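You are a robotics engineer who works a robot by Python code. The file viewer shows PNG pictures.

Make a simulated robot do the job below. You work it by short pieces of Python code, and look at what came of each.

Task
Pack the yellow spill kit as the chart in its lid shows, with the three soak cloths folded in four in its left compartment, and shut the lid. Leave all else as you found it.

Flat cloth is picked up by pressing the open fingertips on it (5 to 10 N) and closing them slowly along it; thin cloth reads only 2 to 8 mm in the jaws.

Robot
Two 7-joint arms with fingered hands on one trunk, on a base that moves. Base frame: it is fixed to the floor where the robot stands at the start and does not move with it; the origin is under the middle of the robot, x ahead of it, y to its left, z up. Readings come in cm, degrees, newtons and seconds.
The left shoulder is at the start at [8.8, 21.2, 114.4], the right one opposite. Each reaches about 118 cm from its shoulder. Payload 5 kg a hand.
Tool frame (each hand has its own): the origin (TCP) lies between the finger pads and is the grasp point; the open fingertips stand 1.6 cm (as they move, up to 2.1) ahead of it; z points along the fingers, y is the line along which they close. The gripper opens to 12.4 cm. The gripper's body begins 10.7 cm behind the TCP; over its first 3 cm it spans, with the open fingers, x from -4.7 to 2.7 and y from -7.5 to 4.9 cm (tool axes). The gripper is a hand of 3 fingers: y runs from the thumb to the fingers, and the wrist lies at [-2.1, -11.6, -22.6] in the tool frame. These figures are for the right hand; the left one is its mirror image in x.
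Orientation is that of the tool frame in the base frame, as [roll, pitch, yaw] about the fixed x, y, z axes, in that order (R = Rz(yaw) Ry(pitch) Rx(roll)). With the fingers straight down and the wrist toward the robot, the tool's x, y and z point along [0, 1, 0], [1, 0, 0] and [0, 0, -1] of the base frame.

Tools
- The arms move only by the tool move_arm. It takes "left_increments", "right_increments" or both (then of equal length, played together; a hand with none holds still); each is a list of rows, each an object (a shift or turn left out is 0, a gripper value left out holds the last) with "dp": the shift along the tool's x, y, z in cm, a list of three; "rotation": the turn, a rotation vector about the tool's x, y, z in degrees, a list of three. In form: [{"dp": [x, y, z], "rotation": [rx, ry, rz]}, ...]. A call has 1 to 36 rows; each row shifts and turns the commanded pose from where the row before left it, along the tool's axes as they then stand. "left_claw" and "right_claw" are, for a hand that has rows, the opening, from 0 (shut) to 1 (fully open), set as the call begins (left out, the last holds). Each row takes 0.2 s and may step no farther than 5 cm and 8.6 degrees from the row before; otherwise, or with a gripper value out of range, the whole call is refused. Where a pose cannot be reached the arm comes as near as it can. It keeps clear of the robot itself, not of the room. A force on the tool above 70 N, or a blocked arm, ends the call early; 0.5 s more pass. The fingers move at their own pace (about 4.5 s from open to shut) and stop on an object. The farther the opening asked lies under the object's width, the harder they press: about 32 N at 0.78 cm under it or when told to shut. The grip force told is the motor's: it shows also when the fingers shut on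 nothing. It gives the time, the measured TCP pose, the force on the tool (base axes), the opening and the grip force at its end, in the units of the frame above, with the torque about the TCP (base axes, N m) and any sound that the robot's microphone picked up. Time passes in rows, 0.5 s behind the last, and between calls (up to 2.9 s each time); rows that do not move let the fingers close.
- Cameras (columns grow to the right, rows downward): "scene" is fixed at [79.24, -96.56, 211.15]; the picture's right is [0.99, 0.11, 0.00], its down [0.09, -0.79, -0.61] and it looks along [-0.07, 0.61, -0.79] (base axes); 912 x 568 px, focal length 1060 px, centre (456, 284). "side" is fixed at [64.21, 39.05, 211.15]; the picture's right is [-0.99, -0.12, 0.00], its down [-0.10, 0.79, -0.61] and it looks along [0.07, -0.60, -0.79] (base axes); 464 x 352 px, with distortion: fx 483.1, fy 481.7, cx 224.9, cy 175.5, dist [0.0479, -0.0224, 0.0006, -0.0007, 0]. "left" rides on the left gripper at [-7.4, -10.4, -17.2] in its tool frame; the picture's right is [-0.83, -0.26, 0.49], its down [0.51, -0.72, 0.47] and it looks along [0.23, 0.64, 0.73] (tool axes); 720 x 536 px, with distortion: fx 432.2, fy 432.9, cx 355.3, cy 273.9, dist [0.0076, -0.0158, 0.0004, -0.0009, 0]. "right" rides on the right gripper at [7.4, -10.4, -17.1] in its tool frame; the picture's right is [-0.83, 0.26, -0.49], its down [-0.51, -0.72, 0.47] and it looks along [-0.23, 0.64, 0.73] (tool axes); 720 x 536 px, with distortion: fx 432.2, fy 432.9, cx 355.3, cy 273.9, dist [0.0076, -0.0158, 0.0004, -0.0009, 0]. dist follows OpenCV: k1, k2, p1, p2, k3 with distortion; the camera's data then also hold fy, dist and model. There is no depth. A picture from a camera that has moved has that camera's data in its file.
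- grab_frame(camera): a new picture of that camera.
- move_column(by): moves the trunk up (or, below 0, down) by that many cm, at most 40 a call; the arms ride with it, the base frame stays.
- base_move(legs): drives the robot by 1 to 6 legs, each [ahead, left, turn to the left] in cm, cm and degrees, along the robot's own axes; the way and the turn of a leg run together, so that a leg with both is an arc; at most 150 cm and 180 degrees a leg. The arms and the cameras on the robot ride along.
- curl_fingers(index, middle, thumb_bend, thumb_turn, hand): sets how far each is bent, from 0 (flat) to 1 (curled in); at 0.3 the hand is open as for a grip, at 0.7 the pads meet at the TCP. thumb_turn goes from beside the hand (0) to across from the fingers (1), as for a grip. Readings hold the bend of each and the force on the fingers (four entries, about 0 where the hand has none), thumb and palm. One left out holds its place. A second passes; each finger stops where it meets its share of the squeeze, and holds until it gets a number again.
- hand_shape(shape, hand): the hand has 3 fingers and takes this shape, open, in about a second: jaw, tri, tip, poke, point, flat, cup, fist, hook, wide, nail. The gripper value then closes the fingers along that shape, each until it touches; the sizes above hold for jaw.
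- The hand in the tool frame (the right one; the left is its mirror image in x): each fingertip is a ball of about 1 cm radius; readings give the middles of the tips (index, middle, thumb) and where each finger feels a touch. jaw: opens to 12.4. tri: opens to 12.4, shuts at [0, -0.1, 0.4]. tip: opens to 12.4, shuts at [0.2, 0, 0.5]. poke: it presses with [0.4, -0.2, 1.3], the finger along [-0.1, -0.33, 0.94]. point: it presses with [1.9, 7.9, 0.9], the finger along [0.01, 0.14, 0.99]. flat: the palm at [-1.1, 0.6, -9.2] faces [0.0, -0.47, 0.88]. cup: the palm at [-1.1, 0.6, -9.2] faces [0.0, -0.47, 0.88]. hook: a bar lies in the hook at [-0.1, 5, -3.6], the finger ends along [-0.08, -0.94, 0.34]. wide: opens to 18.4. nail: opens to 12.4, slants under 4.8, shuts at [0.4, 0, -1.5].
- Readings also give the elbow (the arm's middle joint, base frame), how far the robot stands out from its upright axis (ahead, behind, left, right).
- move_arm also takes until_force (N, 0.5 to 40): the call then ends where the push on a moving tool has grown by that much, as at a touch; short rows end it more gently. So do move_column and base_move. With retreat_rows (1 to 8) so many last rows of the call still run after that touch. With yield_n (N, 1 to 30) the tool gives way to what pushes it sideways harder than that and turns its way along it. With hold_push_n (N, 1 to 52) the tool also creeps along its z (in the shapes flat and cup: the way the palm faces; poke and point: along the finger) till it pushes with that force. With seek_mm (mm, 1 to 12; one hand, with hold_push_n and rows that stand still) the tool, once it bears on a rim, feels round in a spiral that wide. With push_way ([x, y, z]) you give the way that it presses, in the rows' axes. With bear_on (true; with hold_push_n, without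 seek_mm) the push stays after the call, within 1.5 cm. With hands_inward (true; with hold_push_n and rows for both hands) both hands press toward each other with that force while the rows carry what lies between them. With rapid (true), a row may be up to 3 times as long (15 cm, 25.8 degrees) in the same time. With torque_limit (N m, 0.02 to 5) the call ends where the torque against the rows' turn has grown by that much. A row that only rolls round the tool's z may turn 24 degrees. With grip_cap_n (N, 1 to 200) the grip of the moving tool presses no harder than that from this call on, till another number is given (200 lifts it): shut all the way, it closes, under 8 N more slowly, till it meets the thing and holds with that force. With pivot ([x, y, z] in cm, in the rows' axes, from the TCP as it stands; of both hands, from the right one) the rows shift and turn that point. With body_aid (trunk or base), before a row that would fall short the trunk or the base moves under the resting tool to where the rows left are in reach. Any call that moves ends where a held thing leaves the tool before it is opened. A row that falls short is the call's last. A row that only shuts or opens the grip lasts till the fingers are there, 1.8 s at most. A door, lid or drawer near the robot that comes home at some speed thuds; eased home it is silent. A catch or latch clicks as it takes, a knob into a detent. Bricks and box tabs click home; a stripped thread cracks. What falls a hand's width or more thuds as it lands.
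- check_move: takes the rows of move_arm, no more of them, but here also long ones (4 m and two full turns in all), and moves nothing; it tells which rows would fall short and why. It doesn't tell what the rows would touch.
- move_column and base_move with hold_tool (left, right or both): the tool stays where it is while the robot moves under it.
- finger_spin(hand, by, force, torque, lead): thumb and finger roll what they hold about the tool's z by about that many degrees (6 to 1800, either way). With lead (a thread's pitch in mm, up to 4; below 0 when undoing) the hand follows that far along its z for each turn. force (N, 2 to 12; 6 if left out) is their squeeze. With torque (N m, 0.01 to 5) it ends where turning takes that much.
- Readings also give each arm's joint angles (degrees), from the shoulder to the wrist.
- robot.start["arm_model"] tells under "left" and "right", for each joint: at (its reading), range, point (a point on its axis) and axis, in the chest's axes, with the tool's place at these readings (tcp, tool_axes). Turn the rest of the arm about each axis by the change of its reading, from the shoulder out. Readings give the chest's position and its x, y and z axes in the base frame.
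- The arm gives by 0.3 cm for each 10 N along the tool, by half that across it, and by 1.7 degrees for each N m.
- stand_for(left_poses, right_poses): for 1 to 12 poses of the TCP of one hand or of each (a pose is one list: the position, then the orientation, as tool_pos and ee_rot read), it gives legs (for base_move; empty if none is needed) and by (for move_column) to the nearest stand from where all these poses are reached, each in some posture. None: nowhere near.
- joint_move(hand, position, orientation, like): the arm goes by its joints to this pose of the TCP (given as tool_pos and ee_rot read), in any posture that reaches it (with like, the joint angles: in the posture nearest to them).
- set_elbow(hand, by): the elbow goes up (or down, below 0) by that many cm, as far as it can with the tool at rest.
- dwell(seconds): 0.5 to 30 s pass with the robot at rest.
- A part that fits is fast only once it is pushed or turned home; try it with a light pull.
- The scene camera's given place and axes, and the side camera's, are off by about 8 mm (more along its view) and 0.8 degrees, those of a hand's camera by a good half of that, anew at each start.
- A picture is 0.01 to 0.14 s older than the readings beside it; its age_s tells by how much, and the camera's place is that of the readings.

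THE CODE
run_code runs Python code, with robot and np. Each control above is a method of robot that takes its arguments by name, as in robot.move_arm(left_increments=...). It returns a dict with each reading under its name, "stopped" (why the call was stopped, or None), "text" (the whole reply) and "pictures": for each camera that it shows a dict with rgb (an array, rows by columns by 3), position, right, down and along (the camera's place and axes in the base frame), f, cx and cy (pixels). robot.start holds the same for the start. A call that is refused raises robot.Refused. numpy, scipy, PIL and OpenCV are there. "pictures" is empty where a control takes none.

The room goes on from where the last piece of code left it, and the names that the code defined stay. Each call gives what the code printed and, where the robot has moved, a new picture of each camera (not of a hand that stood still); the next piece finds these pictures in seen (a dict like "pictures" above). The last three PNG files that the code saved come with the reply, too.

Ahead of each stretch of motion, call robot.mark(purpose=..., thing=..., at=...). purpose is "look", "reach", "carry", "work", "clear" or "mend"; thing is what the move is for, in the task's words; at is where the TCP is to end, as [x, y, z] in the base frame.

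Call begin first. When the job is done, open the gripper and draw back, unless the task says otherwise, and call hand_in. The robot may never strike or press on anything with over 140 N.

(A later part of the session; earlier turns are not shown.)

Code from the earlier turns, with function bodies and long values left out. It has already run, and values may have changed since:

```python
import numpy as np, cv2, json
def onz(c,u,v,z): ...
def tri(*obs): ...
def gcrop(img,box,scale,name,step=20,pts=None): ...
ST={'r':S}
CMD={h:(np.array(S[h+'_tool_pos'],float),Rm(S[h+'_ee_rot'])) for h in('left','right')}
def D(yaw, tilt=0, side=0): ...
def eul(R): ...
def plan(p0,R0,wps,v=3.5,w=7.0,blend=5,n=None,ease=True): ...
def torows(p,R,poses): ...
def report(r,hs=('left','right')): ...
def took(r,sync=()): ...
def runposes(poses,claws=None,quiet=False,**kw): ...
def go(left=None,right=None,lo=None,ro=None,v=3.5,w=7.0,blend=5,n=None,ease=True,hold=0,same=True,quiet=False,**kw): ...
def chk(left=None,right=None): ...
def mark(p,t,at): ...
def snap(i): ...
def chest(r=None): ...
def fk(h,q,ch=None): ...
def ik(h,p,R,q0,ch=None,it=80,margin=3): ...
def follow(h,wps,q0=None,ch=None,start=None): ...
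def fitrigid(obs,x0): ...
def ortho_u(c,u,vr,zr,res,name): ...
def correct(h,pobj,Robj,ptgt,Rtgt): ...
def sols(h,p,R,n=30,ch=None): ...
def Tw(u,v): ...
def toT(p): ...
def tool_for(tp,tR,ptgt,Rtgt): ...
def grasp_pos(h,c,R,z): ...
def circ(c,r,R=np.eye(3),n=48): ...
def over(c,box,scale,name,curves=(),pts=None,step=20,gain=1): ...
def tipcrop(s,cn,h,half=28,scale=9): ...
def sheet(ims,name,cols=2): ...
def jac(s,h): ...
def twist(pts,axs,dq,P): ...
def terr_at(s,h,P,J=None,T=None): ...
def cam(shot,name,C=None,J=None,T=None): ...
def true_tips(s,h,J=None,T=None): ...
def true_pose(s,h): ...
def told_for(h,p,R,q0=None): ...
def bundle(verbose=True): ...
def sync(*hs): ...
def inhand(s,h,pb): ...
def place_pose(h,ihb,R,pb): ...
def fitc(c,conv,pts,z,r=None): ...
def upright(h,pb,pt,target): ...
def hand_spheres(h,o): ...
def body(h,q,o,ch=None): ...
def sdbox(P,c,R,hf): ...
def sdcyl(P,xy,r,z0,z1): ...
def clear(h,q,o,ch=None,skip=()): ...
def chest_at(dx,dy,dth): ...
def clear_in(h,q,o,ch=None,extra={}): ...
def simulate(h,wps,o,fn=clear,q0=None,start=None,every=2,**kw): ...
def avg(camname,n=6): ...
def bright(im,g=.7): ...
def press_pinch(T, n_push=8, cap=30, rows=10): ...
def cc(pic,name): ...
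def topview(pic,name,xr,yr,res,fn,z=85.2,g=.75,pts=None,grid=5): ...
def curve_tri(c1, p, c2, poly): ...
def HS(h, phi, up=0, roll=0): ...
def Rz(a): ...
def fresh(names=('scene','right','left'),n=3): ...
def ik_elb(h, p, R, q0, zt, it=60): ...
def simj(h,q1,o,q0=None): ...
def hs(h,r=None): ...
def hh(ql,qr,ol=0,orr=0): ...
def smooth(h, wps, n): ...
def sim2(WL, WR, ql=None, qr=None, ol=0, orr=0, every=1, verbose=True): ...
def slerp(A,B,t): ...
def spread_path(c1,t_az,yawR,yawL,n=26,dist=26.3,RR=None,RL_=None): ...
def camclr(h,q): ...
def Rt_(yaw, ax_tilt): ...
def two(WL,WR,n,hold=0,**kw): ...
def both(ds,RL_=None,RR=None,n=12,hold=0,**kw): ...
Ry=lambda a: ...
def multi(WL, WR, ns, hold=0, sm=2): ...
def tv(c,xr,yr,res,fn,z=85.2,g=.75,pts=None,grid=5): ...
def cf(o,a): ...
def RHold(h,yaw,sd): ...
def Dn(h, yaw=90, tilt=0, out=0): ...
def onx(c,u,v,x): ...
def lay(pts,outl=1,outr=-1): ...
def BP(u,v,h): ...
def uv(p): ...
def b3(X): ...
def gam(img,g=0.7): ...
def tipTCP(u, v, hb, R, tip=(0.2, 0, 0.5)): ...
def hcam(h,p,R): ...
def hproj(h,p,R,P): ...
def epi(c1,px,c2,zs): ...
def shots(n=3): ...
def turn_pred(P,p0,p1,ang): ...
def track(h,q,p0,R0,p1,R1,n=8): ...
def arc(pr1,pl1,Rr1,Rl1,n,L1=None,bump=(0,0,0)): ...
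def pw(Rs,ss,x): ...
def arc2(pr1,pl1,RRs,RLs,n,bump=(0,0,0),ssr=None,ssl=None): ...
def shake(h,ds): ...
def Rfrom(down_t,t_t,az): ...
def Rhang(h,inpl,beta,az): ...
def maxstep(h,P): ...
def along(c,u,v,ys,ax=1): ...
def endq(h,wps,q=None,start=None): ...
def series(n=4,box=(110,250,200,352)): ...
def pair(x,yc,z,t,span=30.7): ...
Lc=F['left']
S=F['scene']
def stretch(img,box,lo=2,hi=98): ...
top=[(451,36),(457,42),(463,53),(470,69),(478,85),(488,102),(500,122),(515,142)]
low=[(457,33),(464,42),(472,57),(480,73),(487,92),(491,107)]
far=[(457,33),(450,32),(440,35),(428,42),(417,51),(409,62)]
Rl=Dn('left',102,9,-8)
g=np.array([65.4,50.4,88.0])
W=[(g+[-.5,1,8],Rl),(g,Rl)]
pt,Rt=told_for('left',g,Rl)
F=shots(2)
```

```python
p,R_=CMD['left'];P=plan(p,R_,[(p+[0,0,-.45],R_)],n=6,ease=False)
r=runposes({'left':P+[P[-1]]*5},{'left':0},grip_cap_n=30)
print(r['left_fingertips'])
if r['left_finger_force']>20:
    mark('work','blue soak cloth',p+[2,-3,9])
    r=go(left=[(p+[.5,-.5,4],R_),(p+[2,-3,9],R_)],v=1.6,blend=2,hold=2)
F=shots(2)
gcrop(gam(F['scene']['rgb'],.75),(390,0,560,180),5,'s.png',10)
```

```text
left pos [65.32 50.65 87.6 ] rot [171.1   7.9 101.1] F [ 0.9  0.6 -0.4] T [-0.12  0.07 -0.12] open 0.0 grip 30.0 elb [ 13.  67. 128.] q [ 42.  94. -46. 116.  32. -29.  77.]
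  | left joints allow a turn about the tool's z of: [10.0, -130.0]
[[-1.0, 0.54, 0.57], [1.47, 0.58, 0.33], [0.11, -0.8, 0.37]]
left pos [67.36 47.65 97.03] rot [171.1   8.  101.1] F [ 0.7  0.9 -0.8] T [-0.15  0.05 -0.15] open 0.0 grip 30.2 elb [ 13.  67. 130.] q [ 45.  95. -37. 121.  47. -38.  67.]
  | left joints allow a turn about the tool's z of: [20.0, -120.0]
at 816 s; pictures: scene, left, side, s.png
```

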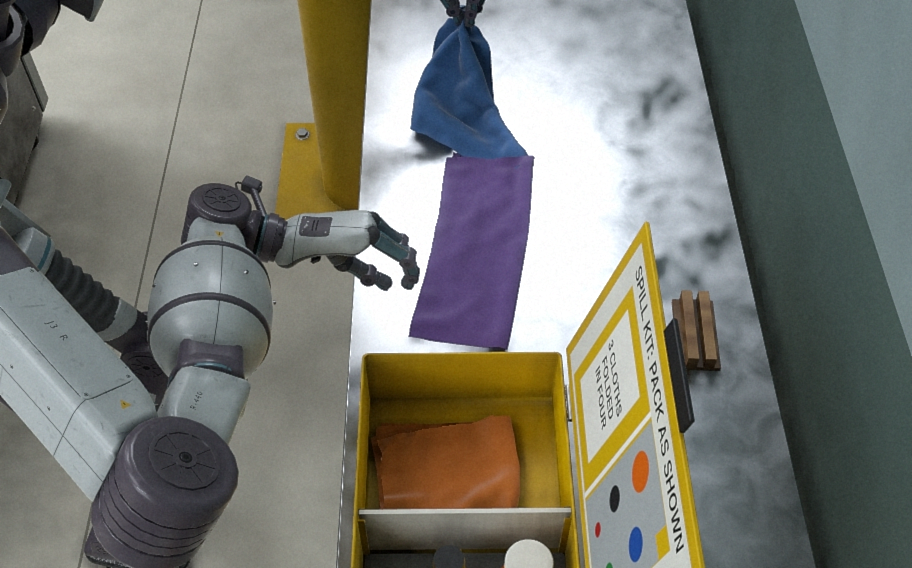

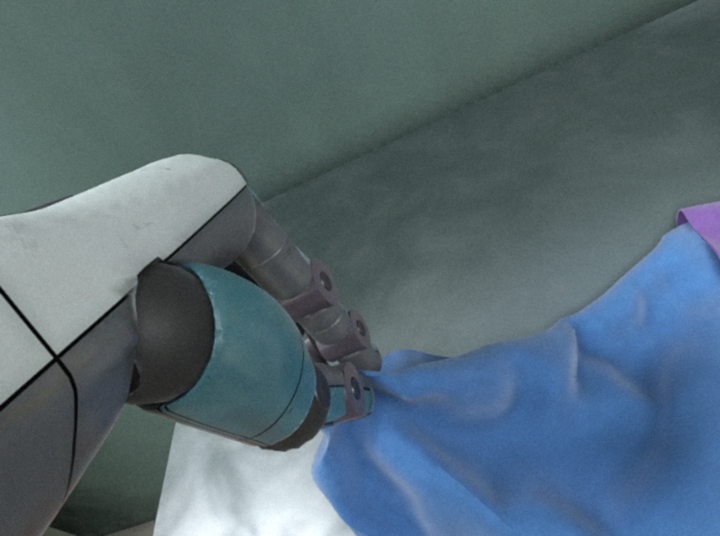

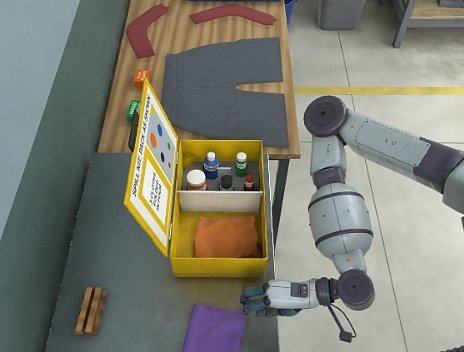

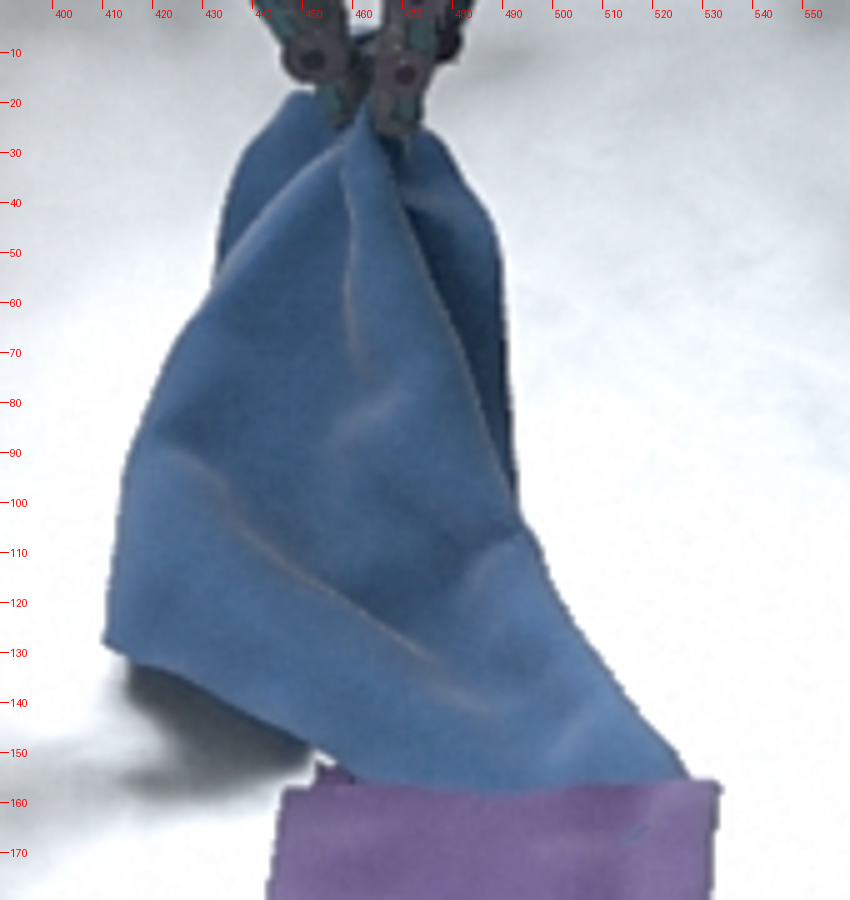

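```python
J=np.array([78.1,23.6,86.1]);hp=np.array([73.5,36,111.]);print(np.linalg.norm(hp-J))
Bp=[hp,[72,40,95],[66,34,95],[78,24,86],[70,45,88],[80,40,92]]
for p,phi,up,ro_ in(([62,14,104],55,-15,0),([62,14,104],65,-15,-20),([64,12,104],70,-20,-30),([62,16,102],45,-15,-20),([64,14,104],60,-25,-35)):
    R_=HS('right',phi,up,ro_);q,e,m,pts=endq('right',[(np.array(p,float),R_)]);print(p,phi,up,ro_,hproj('right',np.array(p,float),R_,Bp).astype(int).tolist(),q.round(0),e,m,pts[3].round(0))
```

```text
28.19450301033874
[62, 14, 104] 55 -15 0 [[56, 413], [197, 542], [239, 574], [380, 427], [221, 622], [231, 480]] [ 79.  26. -89. 134. -21. -90. 159.] 0.1 8.8 [ 48. -41. 101.]
[62, 14, 104] 65 -15 -20 [[139, 327], [209, 487], [223, 527], [409, 460], [206, 570], [261, 450]] [ 85.  34. -96. 132. -33. -69. 155.] 0.2 9.6 [ 47. -47. 106.]
[64, 12, 104] 70 -20 -30 [[147, 296], [184, 462], [179, 507], [382, 486], [167, 539], [246, 437]] [ 89.  40. -97. 130. -34. -54. 150.] 0.2 9.8 [ 46. -51. 110.]
[62, 16, 102] 45 -15 -20 [[45, 356], [133, 560], [173, 588], [366, 483], [126, 685], [188, 513]] [ 81.  20. -98. 127. -37. -97. 151.] 0.0 9.0 [ 49. -36. 101.]
[64, 14, 104] 60 -25 -35 [[121, 277], [138, 465], [141, 513], [353, 497], [106, 553], [203, 442]] [ 91.  33. -99. 131. -28. -69. 140.] 0.1 10.2 [ 49. -47. 110.]
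at 816 s; pictures: none, as the robot has not moved
```

```python
Rh=Dn('left',100,12,-8)
WL=[(np.array([70,43,105.]),Rh),(hp,Rh)];WR=[(np.array([65,0,102.]),D(120,50)),(np.array([65,10,104.]),HS('right',70,-20,-30))]
A,B=multi(WL,WR,[7,8],hold=3)
ql,qr=sim2(A,B,orr=4.6,every=9);print(maxstep('left',A),maxstep('right',B))
mark('work','blue soak cloth',hp)
r=runposes({'left':A,'right':B},{'right':4.6/12.4})
F=shots(2)
gcrop(gam(F['scene']['rgb'],.7),(390,0,580,190),5,'s.png',10)
gcrop(gam(F['right']['rgb'],.55),(20,220,440,536),2.4,'r.png',20)
```

```text
0 L [68. 47. 97.] [ 45.  95. -37. 121.  47. -39.  67.] [ 13.  67. 130.] R [63. -8. 96.] [ 101.   43. -112.  141.  -12.  -97.  104.] [ 47. -53. 117.] hh 39.2
9 L [ 71.  41. 106.] [ 52.  86. -27. 124.  53. -55.  58.] [ 16.  67. 124.] R [ 65.   2. 102.] [ 105.   47. -112.  136.  -30.  -62.  118.] [ 45. -56. 120.] hh 31.9
18 L [ 74.  36. 111.] [ 63.  73. -27. 124.  52. -72.  55.] [ 24.  64. 117.] R [ 65.  10. 104.] [ 92.  42. -99. 130. -35. -52. 154.] [ 46. -53. 112.] hh 23.9
19 L [ 74.  36. 111.] [ 63.  73. -27. 124.  52. -72.  55.] [ 24.  64. 117.] R [ 65.  10. 104.] [ 92.  42. -99. 130. -35. -52. 154.] [ 46. -53. 112.] hh 23.9
{'Rtable': (7.5, 0), 'ikL': (-0.0, 0), 'ikR': (-0.2, 1)}
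(np.float64(1.37), np.float64(0.53)) (np.float64(1.52), np.float64(6.88))
left pos [ 73.53  36.   110.9 ] rot [167.9   7.7  98.2] F [ 0.8  0.9 -0.7] T [-0.13  0.08 -0.16] open 0.0 grip 30.2 elb [ 24.  64. 117.] q [ 63.  73. -27. 124.  52. -72.  55.]
right pos [ 65.02   9.99 104.09] rot [125.5 -54.4 129.8] F [-3.  -0.8 -0.4] T [ 0.05 -0.03 -0.33] open 4.37 grip 0.0 elb [ 45. -53. 111.] q [ 90.  43. -97. 130. -35. -52. 153.]
  | left joints allow a turn about the tool's z of: [220.0, -110.0] | right joints allow a turn about the tool's z of: [120.0, -210.0]
at 821 s; pictures: scene, right, left, side, s.png, r.png
```

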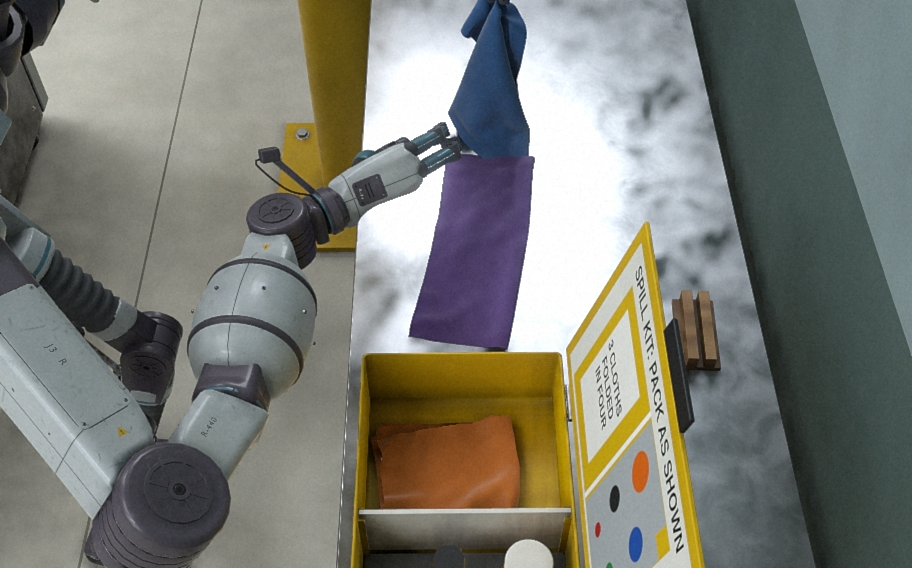

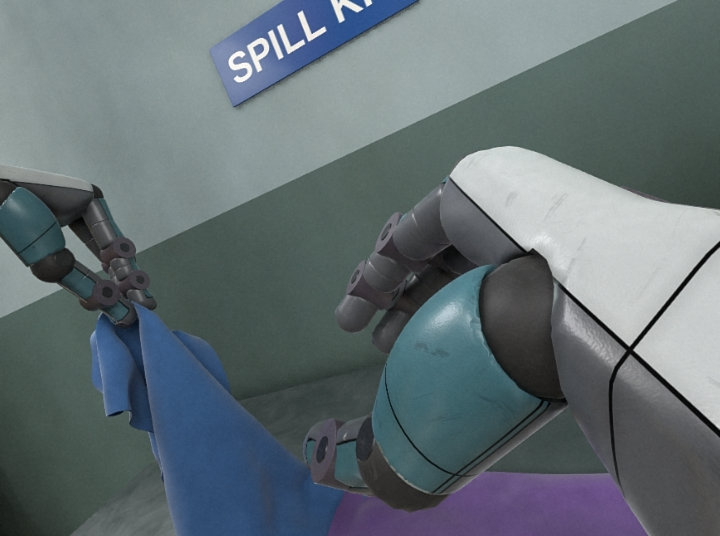

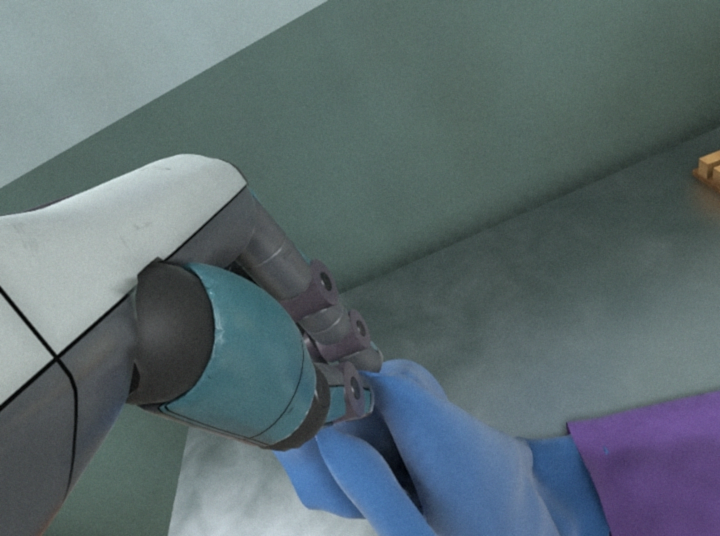

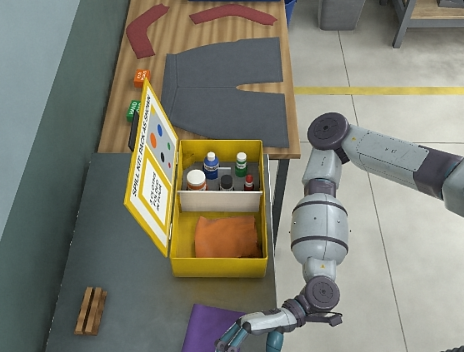

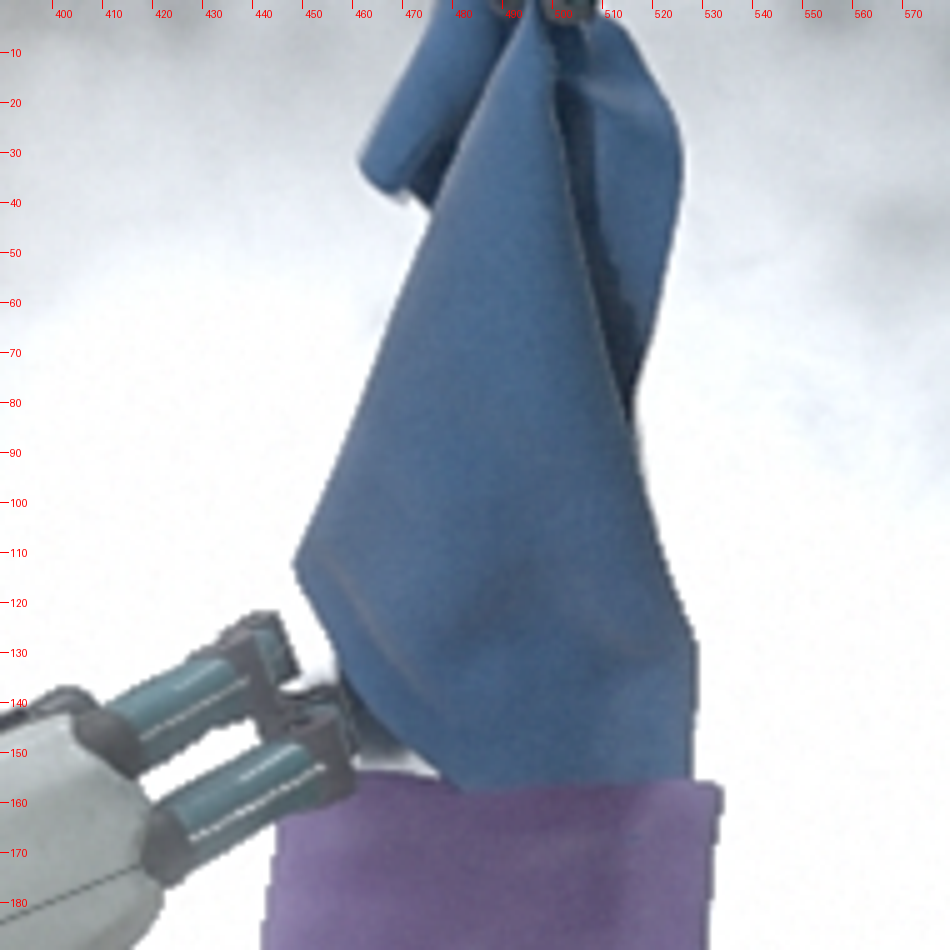

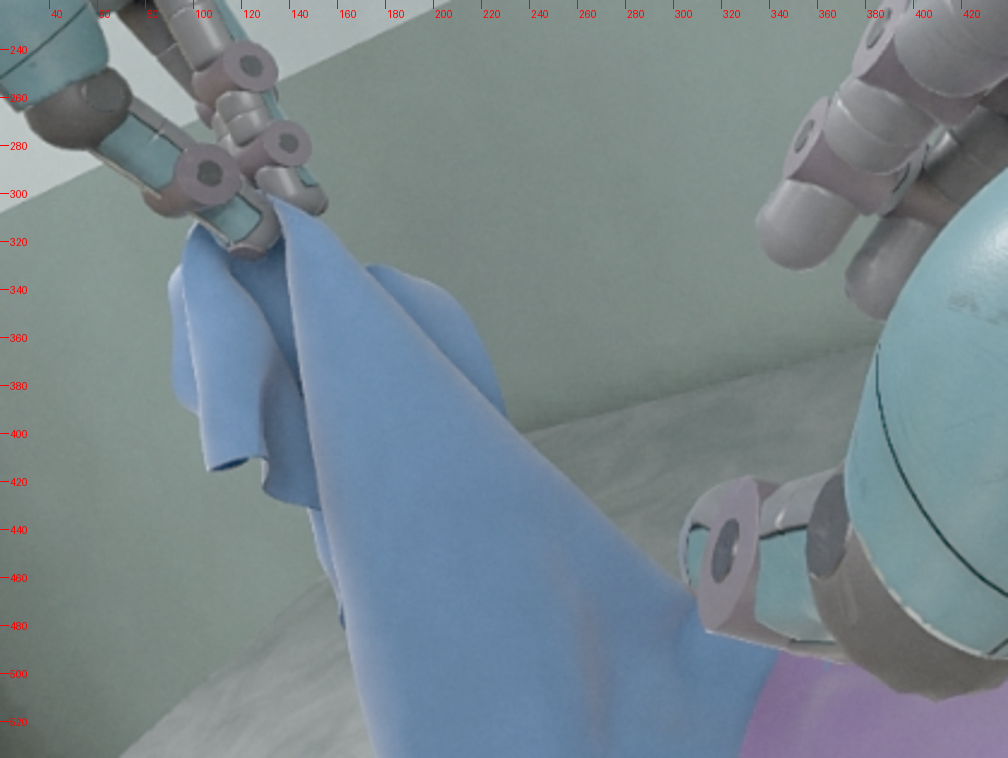

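```python
F=shots(5);S,Lc,Rc=F['scene'],F['left'],F['right']
gcrop(stretch(Rc['rgb'],(70,290,240,500)),(70,290,240,500),4.6,'r.png',10)
gcrop(stretch(Lc['rgb'],(250,340,620,536)),(250,340,620,536),2.8,'l.png',20)
gcrop(stretch(gam(S['rgb'],.6),(450,0,540,90),1,70),(450,0,540,90),9,'s.png',10)
print(tri((S,461.5,31),(Rc,106,413)),tri((S,470,39),(Rc,124,411)),tri((S,476,42),(Rc,150,431)))
print(tri((S,448,113),(Rc,185,560)))
```

```text
(array([ 67.94,  35.19, 103.82]), [0.23, 0.23]) (array([ 69.19,  34.67, 103.06]), [0.5, 0.5]) (array([ 70.48,  35.97, 100.63]), [0.29, 0.29])
(array([66.07, 30.65, 91.49]), [0.95, 0.95])
at 821 s; pictures: r.png, l.png, s.png
```

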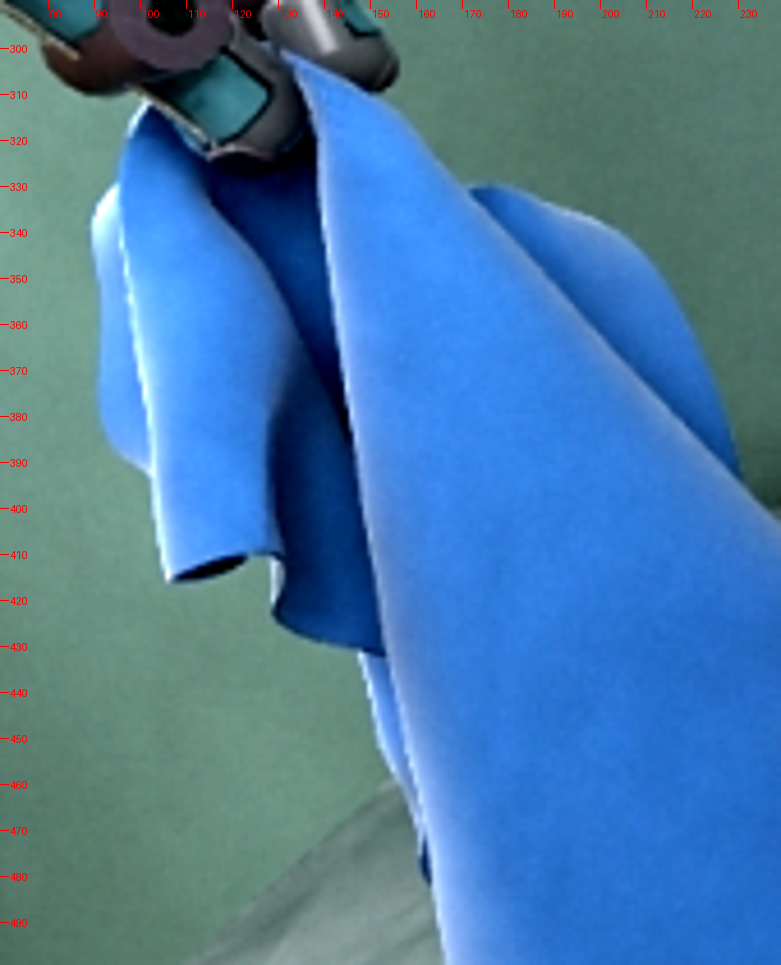

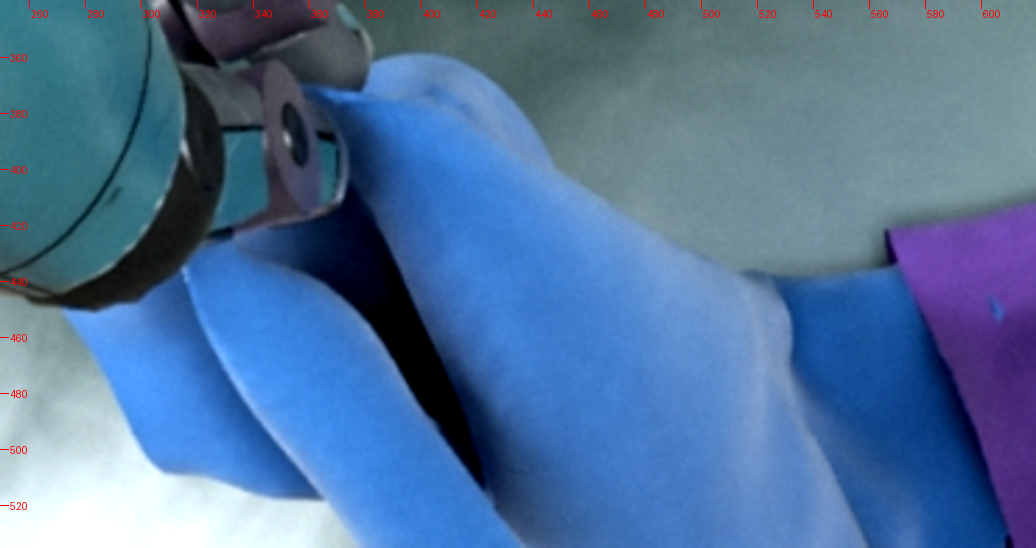

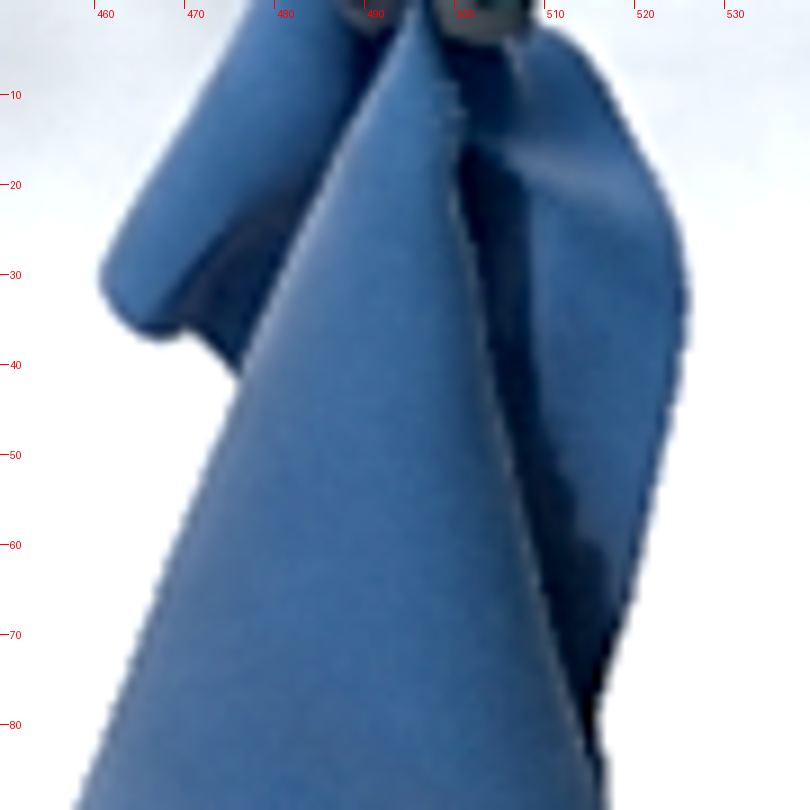

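```python
H=CMD['left'][0]
re=[(95,330),(90,340),(91,360),(91,380),(94,387),(102,392)]
for p in((272,450),(290,480),(303,505),(315,509),(345,516),(365,517)):
    X_,e=curve_tri(Lc,p,Rc,re);print(p,X_,e,round(np.linalg.norm(X_-H),1))
for p in((90,340),(91,360),(92,384),(102,392)):
    X_,e=curve_tri(Rc,p,Lc,[(270,447),(290,480),(303,505),(315,509),(345,516),(365,517)]);print('r',p,X_,e)
print(Lc['position'],Rc['position'])
```

```text
(272, 450) [ 72.2   41.01 108.48] 0.01 5.8
(290, 480) [ 71.3   40.86 106.75] 0.0 6.8
(303, 505) [ 70.62  40.62 105.55] 0.19 7.7
(315, 509) [ 70.2   39.82 105.69] 0.17 7.3
(345, 516) [ 69.38  38.1  105.86] 0.05 6.9
(365, 517) [ 68.75  36.69 106.75] 0.0 6.4
r (90, 340) [ 71.99  40.35 109.49] 0.25
r (91, 360) [ 71.94  41.04 107.8 ] 0.01
r (92, 384) [ 69.09  37.52 106.25] 0.0
r (102, 392) [ 72.03  42.   104.54] 0.01
[ 61.05  28.5  126.38] [ 48.34  -0.27 111.09]
at 821 s; pictures: none, as the robot has not moved
```

```python
pl,Rl=CMD['left'];Xc=np.array([70.6,40.6,105.3])
Xt=Rl.T@(Xc-pl);el_t=Rl.T@(np.array([1.6,.4,3.2])/3.6);es_t=Rl.T@(np.array([-1.4,-2.9,0.3])/3.23);print(Xt,el_t,es_t)
def Rgrip(h,es,el):
    z=np.array(es,float);z/=np.linalg.norm(z);x=np.array(el,float)-z*(np.array(el)@z);x/=np.linalg.norm(x)
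    if h=='left':x=-x
    return np.stack([x,np.cross(z,x),z],1)
for hp in([73,33,113.],):
  for inpl,beta,az in((30,5,-30),(45,10,-25),(45,10,0),(60,10,0),(60,10,20),(30,5,-45)):
    Rh=Rhang('left',inpl,beta,az);ql,e,m,pts=endq('left',[(np.array(hp),Rhang('left',inpl/2,10,(98+az)/2)),(np.array(hp),Rh)])
    X_=hp+Rh@Xt;es=Rh@es_t;el=Rh@el_t;Rr=Rgrip('right',es,el);g=X_+2.6*Rr[:,2]+2.6*Rr[:,0]
    qr,e2,m2,pts2=endq('right',[(g-Rr[:,2]*8,Rr),(g,Rr)])
    print((inpl,beta,az),'L',ql.round(0),e,m,'| X',X_.round(1),'es',es.round(2),'R',qr.round(0),e2,m2,'hh',hh(ql,qr,0,4))
```

```text
[ 5.7 -3.2  4.4] [-0.08  0.63 -0.77] [-0.83 -0.55 -0.1 ]
(30, 5, -30) L [ 75.  60. -27.  95. 117. -93. -96.] 0.0 -1.5 | X [ 80.7  32.1 111.8] es [-0.41  0.83 -0.38] R [ 82.   2. -53.  68. -52.  43. 143.] 0.0 4.8 hh 1.6
(45, 10, -25) L [  62.   68.  -21.  101.  126.  -72. -106.] 0.0 2.2 | X [ 80.9  33.  113.4] es [-0.4   0.69 -0.61] R [ 95.   3. -66.  63. -46.  48. 138.] 0.0 4.0 hh 1.6
(45, 10, 0) L [ 59.  81. -27. 115. 115. -42. -83.] 0.0 4.6 | X [ 80.1  36.3 113.4] es [-0.66  0.45 -0.61] R [107. -20. -80.  14. -19.  90. 115.] 5.2 -3.7 hh 1.3
(60, 10, 0) L [  58.   89.  -37.  121.  126.  -18. -104.] 0.0 6.3 | X [ 79.7  36.6 115.1] es [-0.5   0.43 -0.76] R [107. -17. -67.  23. -41.  87. 110.] 0.1 -3.4 hh 1.6
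(60, 10, 20) L [ 60.  87. -39. 131.  38. -24. -11.] 0.0 6.8 | X [ 78.   38.7 115.1] es [-0.62  0.23 -0.76] R [111. -20. -59.   5. -48. 108. 100.] 12.9 -5.6 hh 2.2
(30, 5, -45) L [  79.   54.  -29.   88.  119. -106. -106.] 0.0 -2.1 | X [ 80.2  30.1 111.8] es [-0.18  0.91 -0.38] R [ 81.  10. -61.  83. -60.  19. 155.] 0.0 7.1 hh 1.6
at 821 s; pictures: none, as the robot has not moved
```

```python
hp=np.array([73,33,112.])
for yaw,t,sd in((170,0,0),(195,0,0),(195,-20,0),(195,-20,15),(195,-20,-15),(215,-25,0),(215,-25,15),(215,-25,-15)):
    W=[(hp,D(145,t/2,sd/2)),(hp,D(yaw,t,sd))]
    ql,e,m,pts=endq('left',W);Rh=W[-1][1]
    print((yaw,t,sd),ql.round(0),e,m,'elb',pts[3].round(0),'wr',pts[5].round(0),'X',(hp+Rh@Xt).round(1),'es',(Rh@es_t).round(2))
P=plan(*CMD['left'],[(hp,D(145,-8,0)),(hp,D(200,-20,0))],3,7,4)
print(robot.check_move(left_increments=torows(*CMD['left'],P))['text'][:400])
for phi in(30,45,60):
    qr,e,m,pts=endq('right',[(np.array([70,29,107.]),HS('right',phi,-15))]);print('R',phi,qr.round(0),e,m,pts[3].round(0))
print({k:v for k,v in ST['r'].items() if 'stand' in k or 'base' in k or 'out' in k})
```

```text
(170, 0, 0) [ 134.   54. -106.  111.   73. -112.  130.] 0.0 9.3 elb [ 40.  56. 136.] wr [ 69.  22. 135.] X [ 66.8  30.8 107.6] es [ 0.72 -0.69  0.1 ]
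(195, 0, 0) [ 143.   47. -119.  102.   91. -112.  152.] 0.0 8.4 elb [ 43.  52. 142.] wr [ 74.  21. 135.] X [ 68.3  28.4 107.6] es [ 0.94 -0.32  0.1 ]
(195, -20, 0) [ 123.   59.  -89.  104.   87. -112.  148.] 0.0 8.6 elb [ 39.  58. 131.] wr [ 72.  29. 137.] X [ 68.7  27.2 109. ] es [ 0.93 -0.25  0.28]
(195, -20, 15) [ 133.   54. -104.   94.  100. -112.  136.] 0.0 9.0 elb [ 41.  56. 136.] wr [ 77.  31. 137.] X [ 67.6  27.5 110.5] es [ 0.94 -0.33  0.07]
(195, -20, -15) [ 113.   62.  -77.  114.   75. -112.  159.] 0.0 8.1 elb [ 37.  60. 127.] wr [ 66.  27. 136.] X [ 70.1  27.1 107.7] es [ 0.86 -0.2   0.48]
(215, -25, 0) [ 119.   60.  -83.  103.   92. -112.  168.] 0.0 7.5 elb [ 38.  59. 129.] wr [ 72.  31. 137.] X [ 71.1  25.8 109.4] es [0.94 0.1  0.32]
(215, -25, 15) [ 127.   58.  -95.   94.  105. -111.  155.] 0.0 8.2 elb [ 39.  58. 133.] wr [ 77.  34. 137.] X [ 69.9  25.9 110.8] es [0.99 0.02 0.12]
(215, -25, -15) [ 109.   62.  -72.  109.   78. -112.  169.] 4.3 7.5 elb [ 37.  60. 126.] wr [ 68.  31. 136.] X [ 72.5  26.1 108.2] es [0.85 0.14 0.51]
every row is in reach
left fingertips at the last pose, as now bent (base frame): [[73.8, 33.7, 111.2], [71.4, 32.9, 111.4], [73.2, 32.1, 111.9]]
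R 30 [  77.   -6.  -81.  102.  -29. -110.  155.] 0.0 8.2 [ 49. -15.  99.]
R 45 [ 81.   2. -83. 110. -20. -97. 156.] 0.0 8.8 [ 51. -21. 101.]
R 60 [ 86.  10. -85. 114. -12. -80. 158.] 0.0 9.3 [ 53. -28. 104.]
{"left joints allow a turn about the tool's z of": [220.0, -110.0], "right joints allow a turn about the tool's z of": [120.0, -210.0], 'stands out': [74.0, 26.0, 76.0, 59.0]}
at 821 s; pictures: scene, side
```

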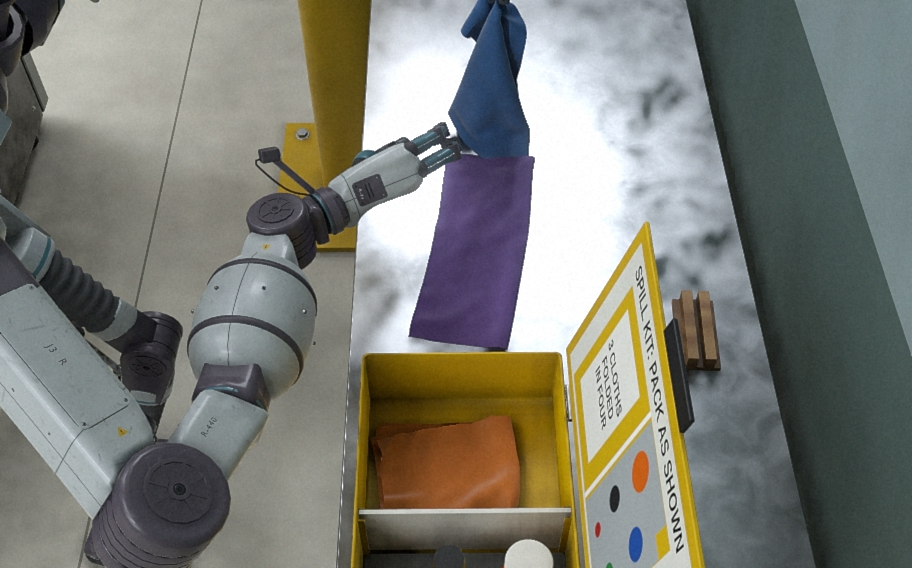

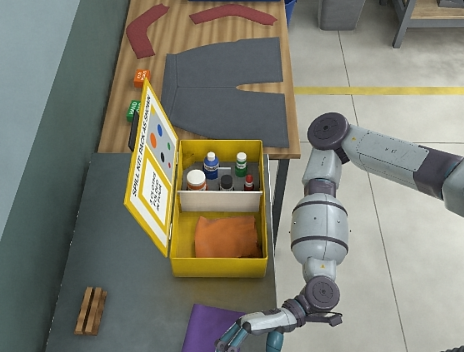

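```python
hp=np.array([74,34,112.5])
P=plan(*CMD['left'],[(hp,D(150,-8,5)),(hp,D(216,-24,13))],3,6,4)
print(len(P),robot.check_move(left_increments=torows(*CMD['left'],P))['text'][:200])
mark('work','blue soak cloth',hp)
r=runposes({'left':P+[P[-1]]*4})
F=shots(3);S,Lc,Rc=F['scene'],F['left'],F['right']
gcrop(gam(S['rgb'],.6),(420,0,580,180),5,'s.png',10)
gcrop(gam(Rc['rgb'],.5),(40,240,360,536),3,'r.png',20)
```

```text
22 every row is in reach
left fingertips at the last pose, as now bent (base frame): [[74.5, 34.6, 111.5], [72.4, 33.5, 112.2], [74.4, 33.2, 112.4]]
left pos [ 74.01  33.95 112.5 ] rot [-155.6  -12.1 -149.2] F [ 0.7  0.8 -0.6] T [-0.15  0.13 -0.03] open 0.0 grip 30.7 elb [ 39.  57. 138.] q [ 138.   56. -110.   92.  108. -106.  155.]
  | left joints allow a turn about the tool's z of: [320.0, -40.0]
at 826 s; pictures: scene, left, side, s.png, r.png
```

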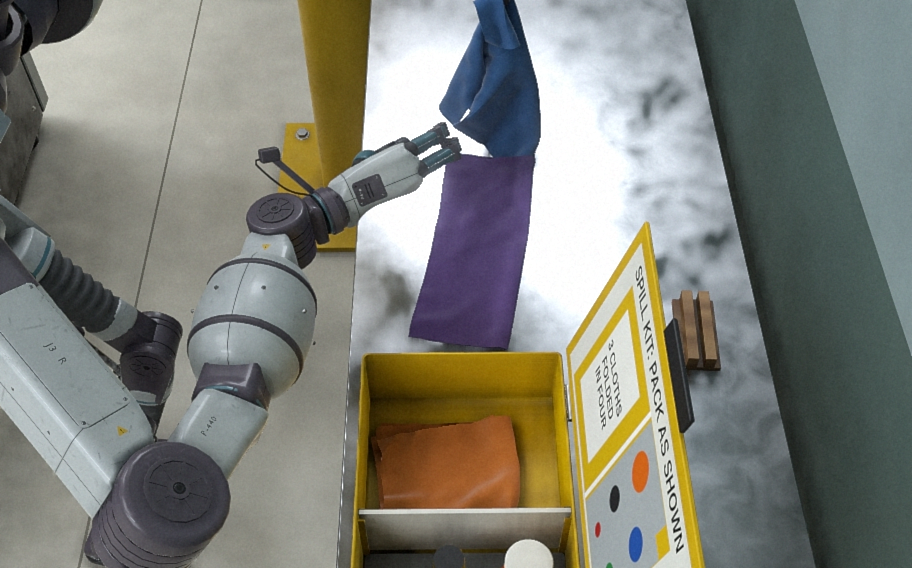

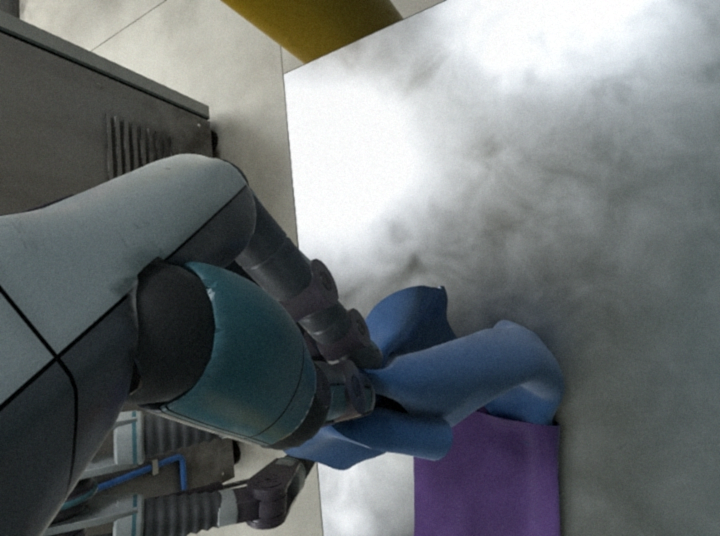

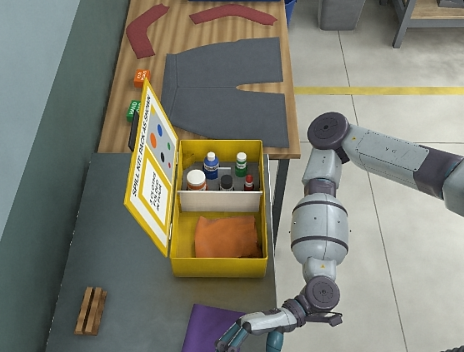

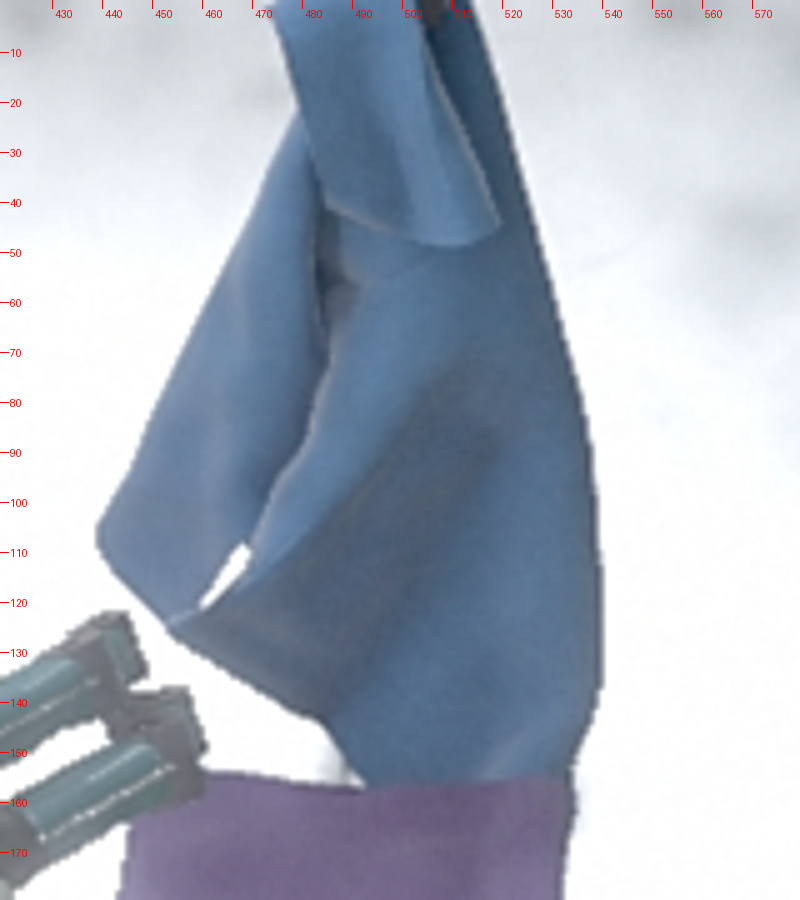

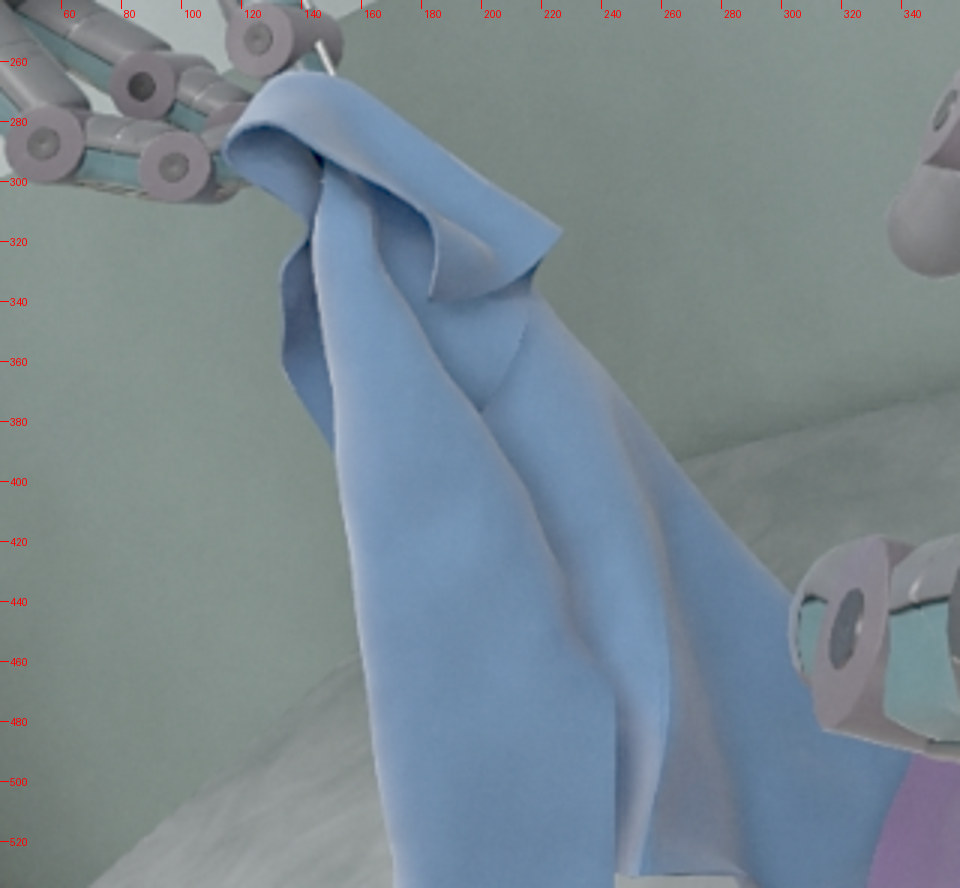

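```python
F=shots(4);S,Lc,Rc=F['scene'],F['left'],F['right'];H=CMD['left'][0]
gcrop(stretch(gam(S['rgb'],.6),(465,0,535,80),1,75),(465,0,535,80),10,'s.png',10)
gcrop(stretch(Rc['rgb'],(105,255,245,395)),(105,255,245,395),6.5,'r.png',10)
gcrop(stretch(gam(Lc['rgb'],.6),(270,380,480,500),1,80),(270,380,480,500),4.5,'l.png',10)
print('X',tri((S,485,40),(Rc,183,339)),'fold',tri((S,519.5,44),(Rc,227,317)))
le=[(183,339),(185,325),(183,312),(170,302),(150,291),(135,282),(122,282),(114,290)]
for p in((482,32),(479,20),(476,8),(474,0)): print('long',p,curve_tri(S,p,Rc,le))
se=[(183,339),(195,340),(205,337),(215,330),(227,317)]
for p in((492,44),(500,47),(510,48.5)): print('short',p,curve_tri(S,p,Rc,se))
print('W?',onz(S,453,125,90))
```

```text
X (array([ 72.2 ,  29.09, 107.03]), [0.1, 0.1]) fold (array([ 77.4 ,  28.94, 106.81]), [0.1, 0.1])
long (482, 32) (array([ 71.75,  27.66, 109.76]), 0.0)
long (479, 20) (array([ 71.22,  28.5 , 111.24]), 0.01)
long (476, 8) (array([ 70.67,  29.43, 112.64]), 0.0)
long (474, 0) (array([ 70.24,  31.22, 112.65]), 0.03)
short (492, 44) (array([ 73.22,  29.11, 106.44]), 0.0)
short (500, 47) (array([ 74.46,  28.8 , 106.23]), 0.01)
short (510, 48.5) (array([ 76.  ,  28.  , 106.73]), 0.0)
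W? [67.41 28.22 90.  ]
at 826 s; pictures: s.png, r.png, l.png
```

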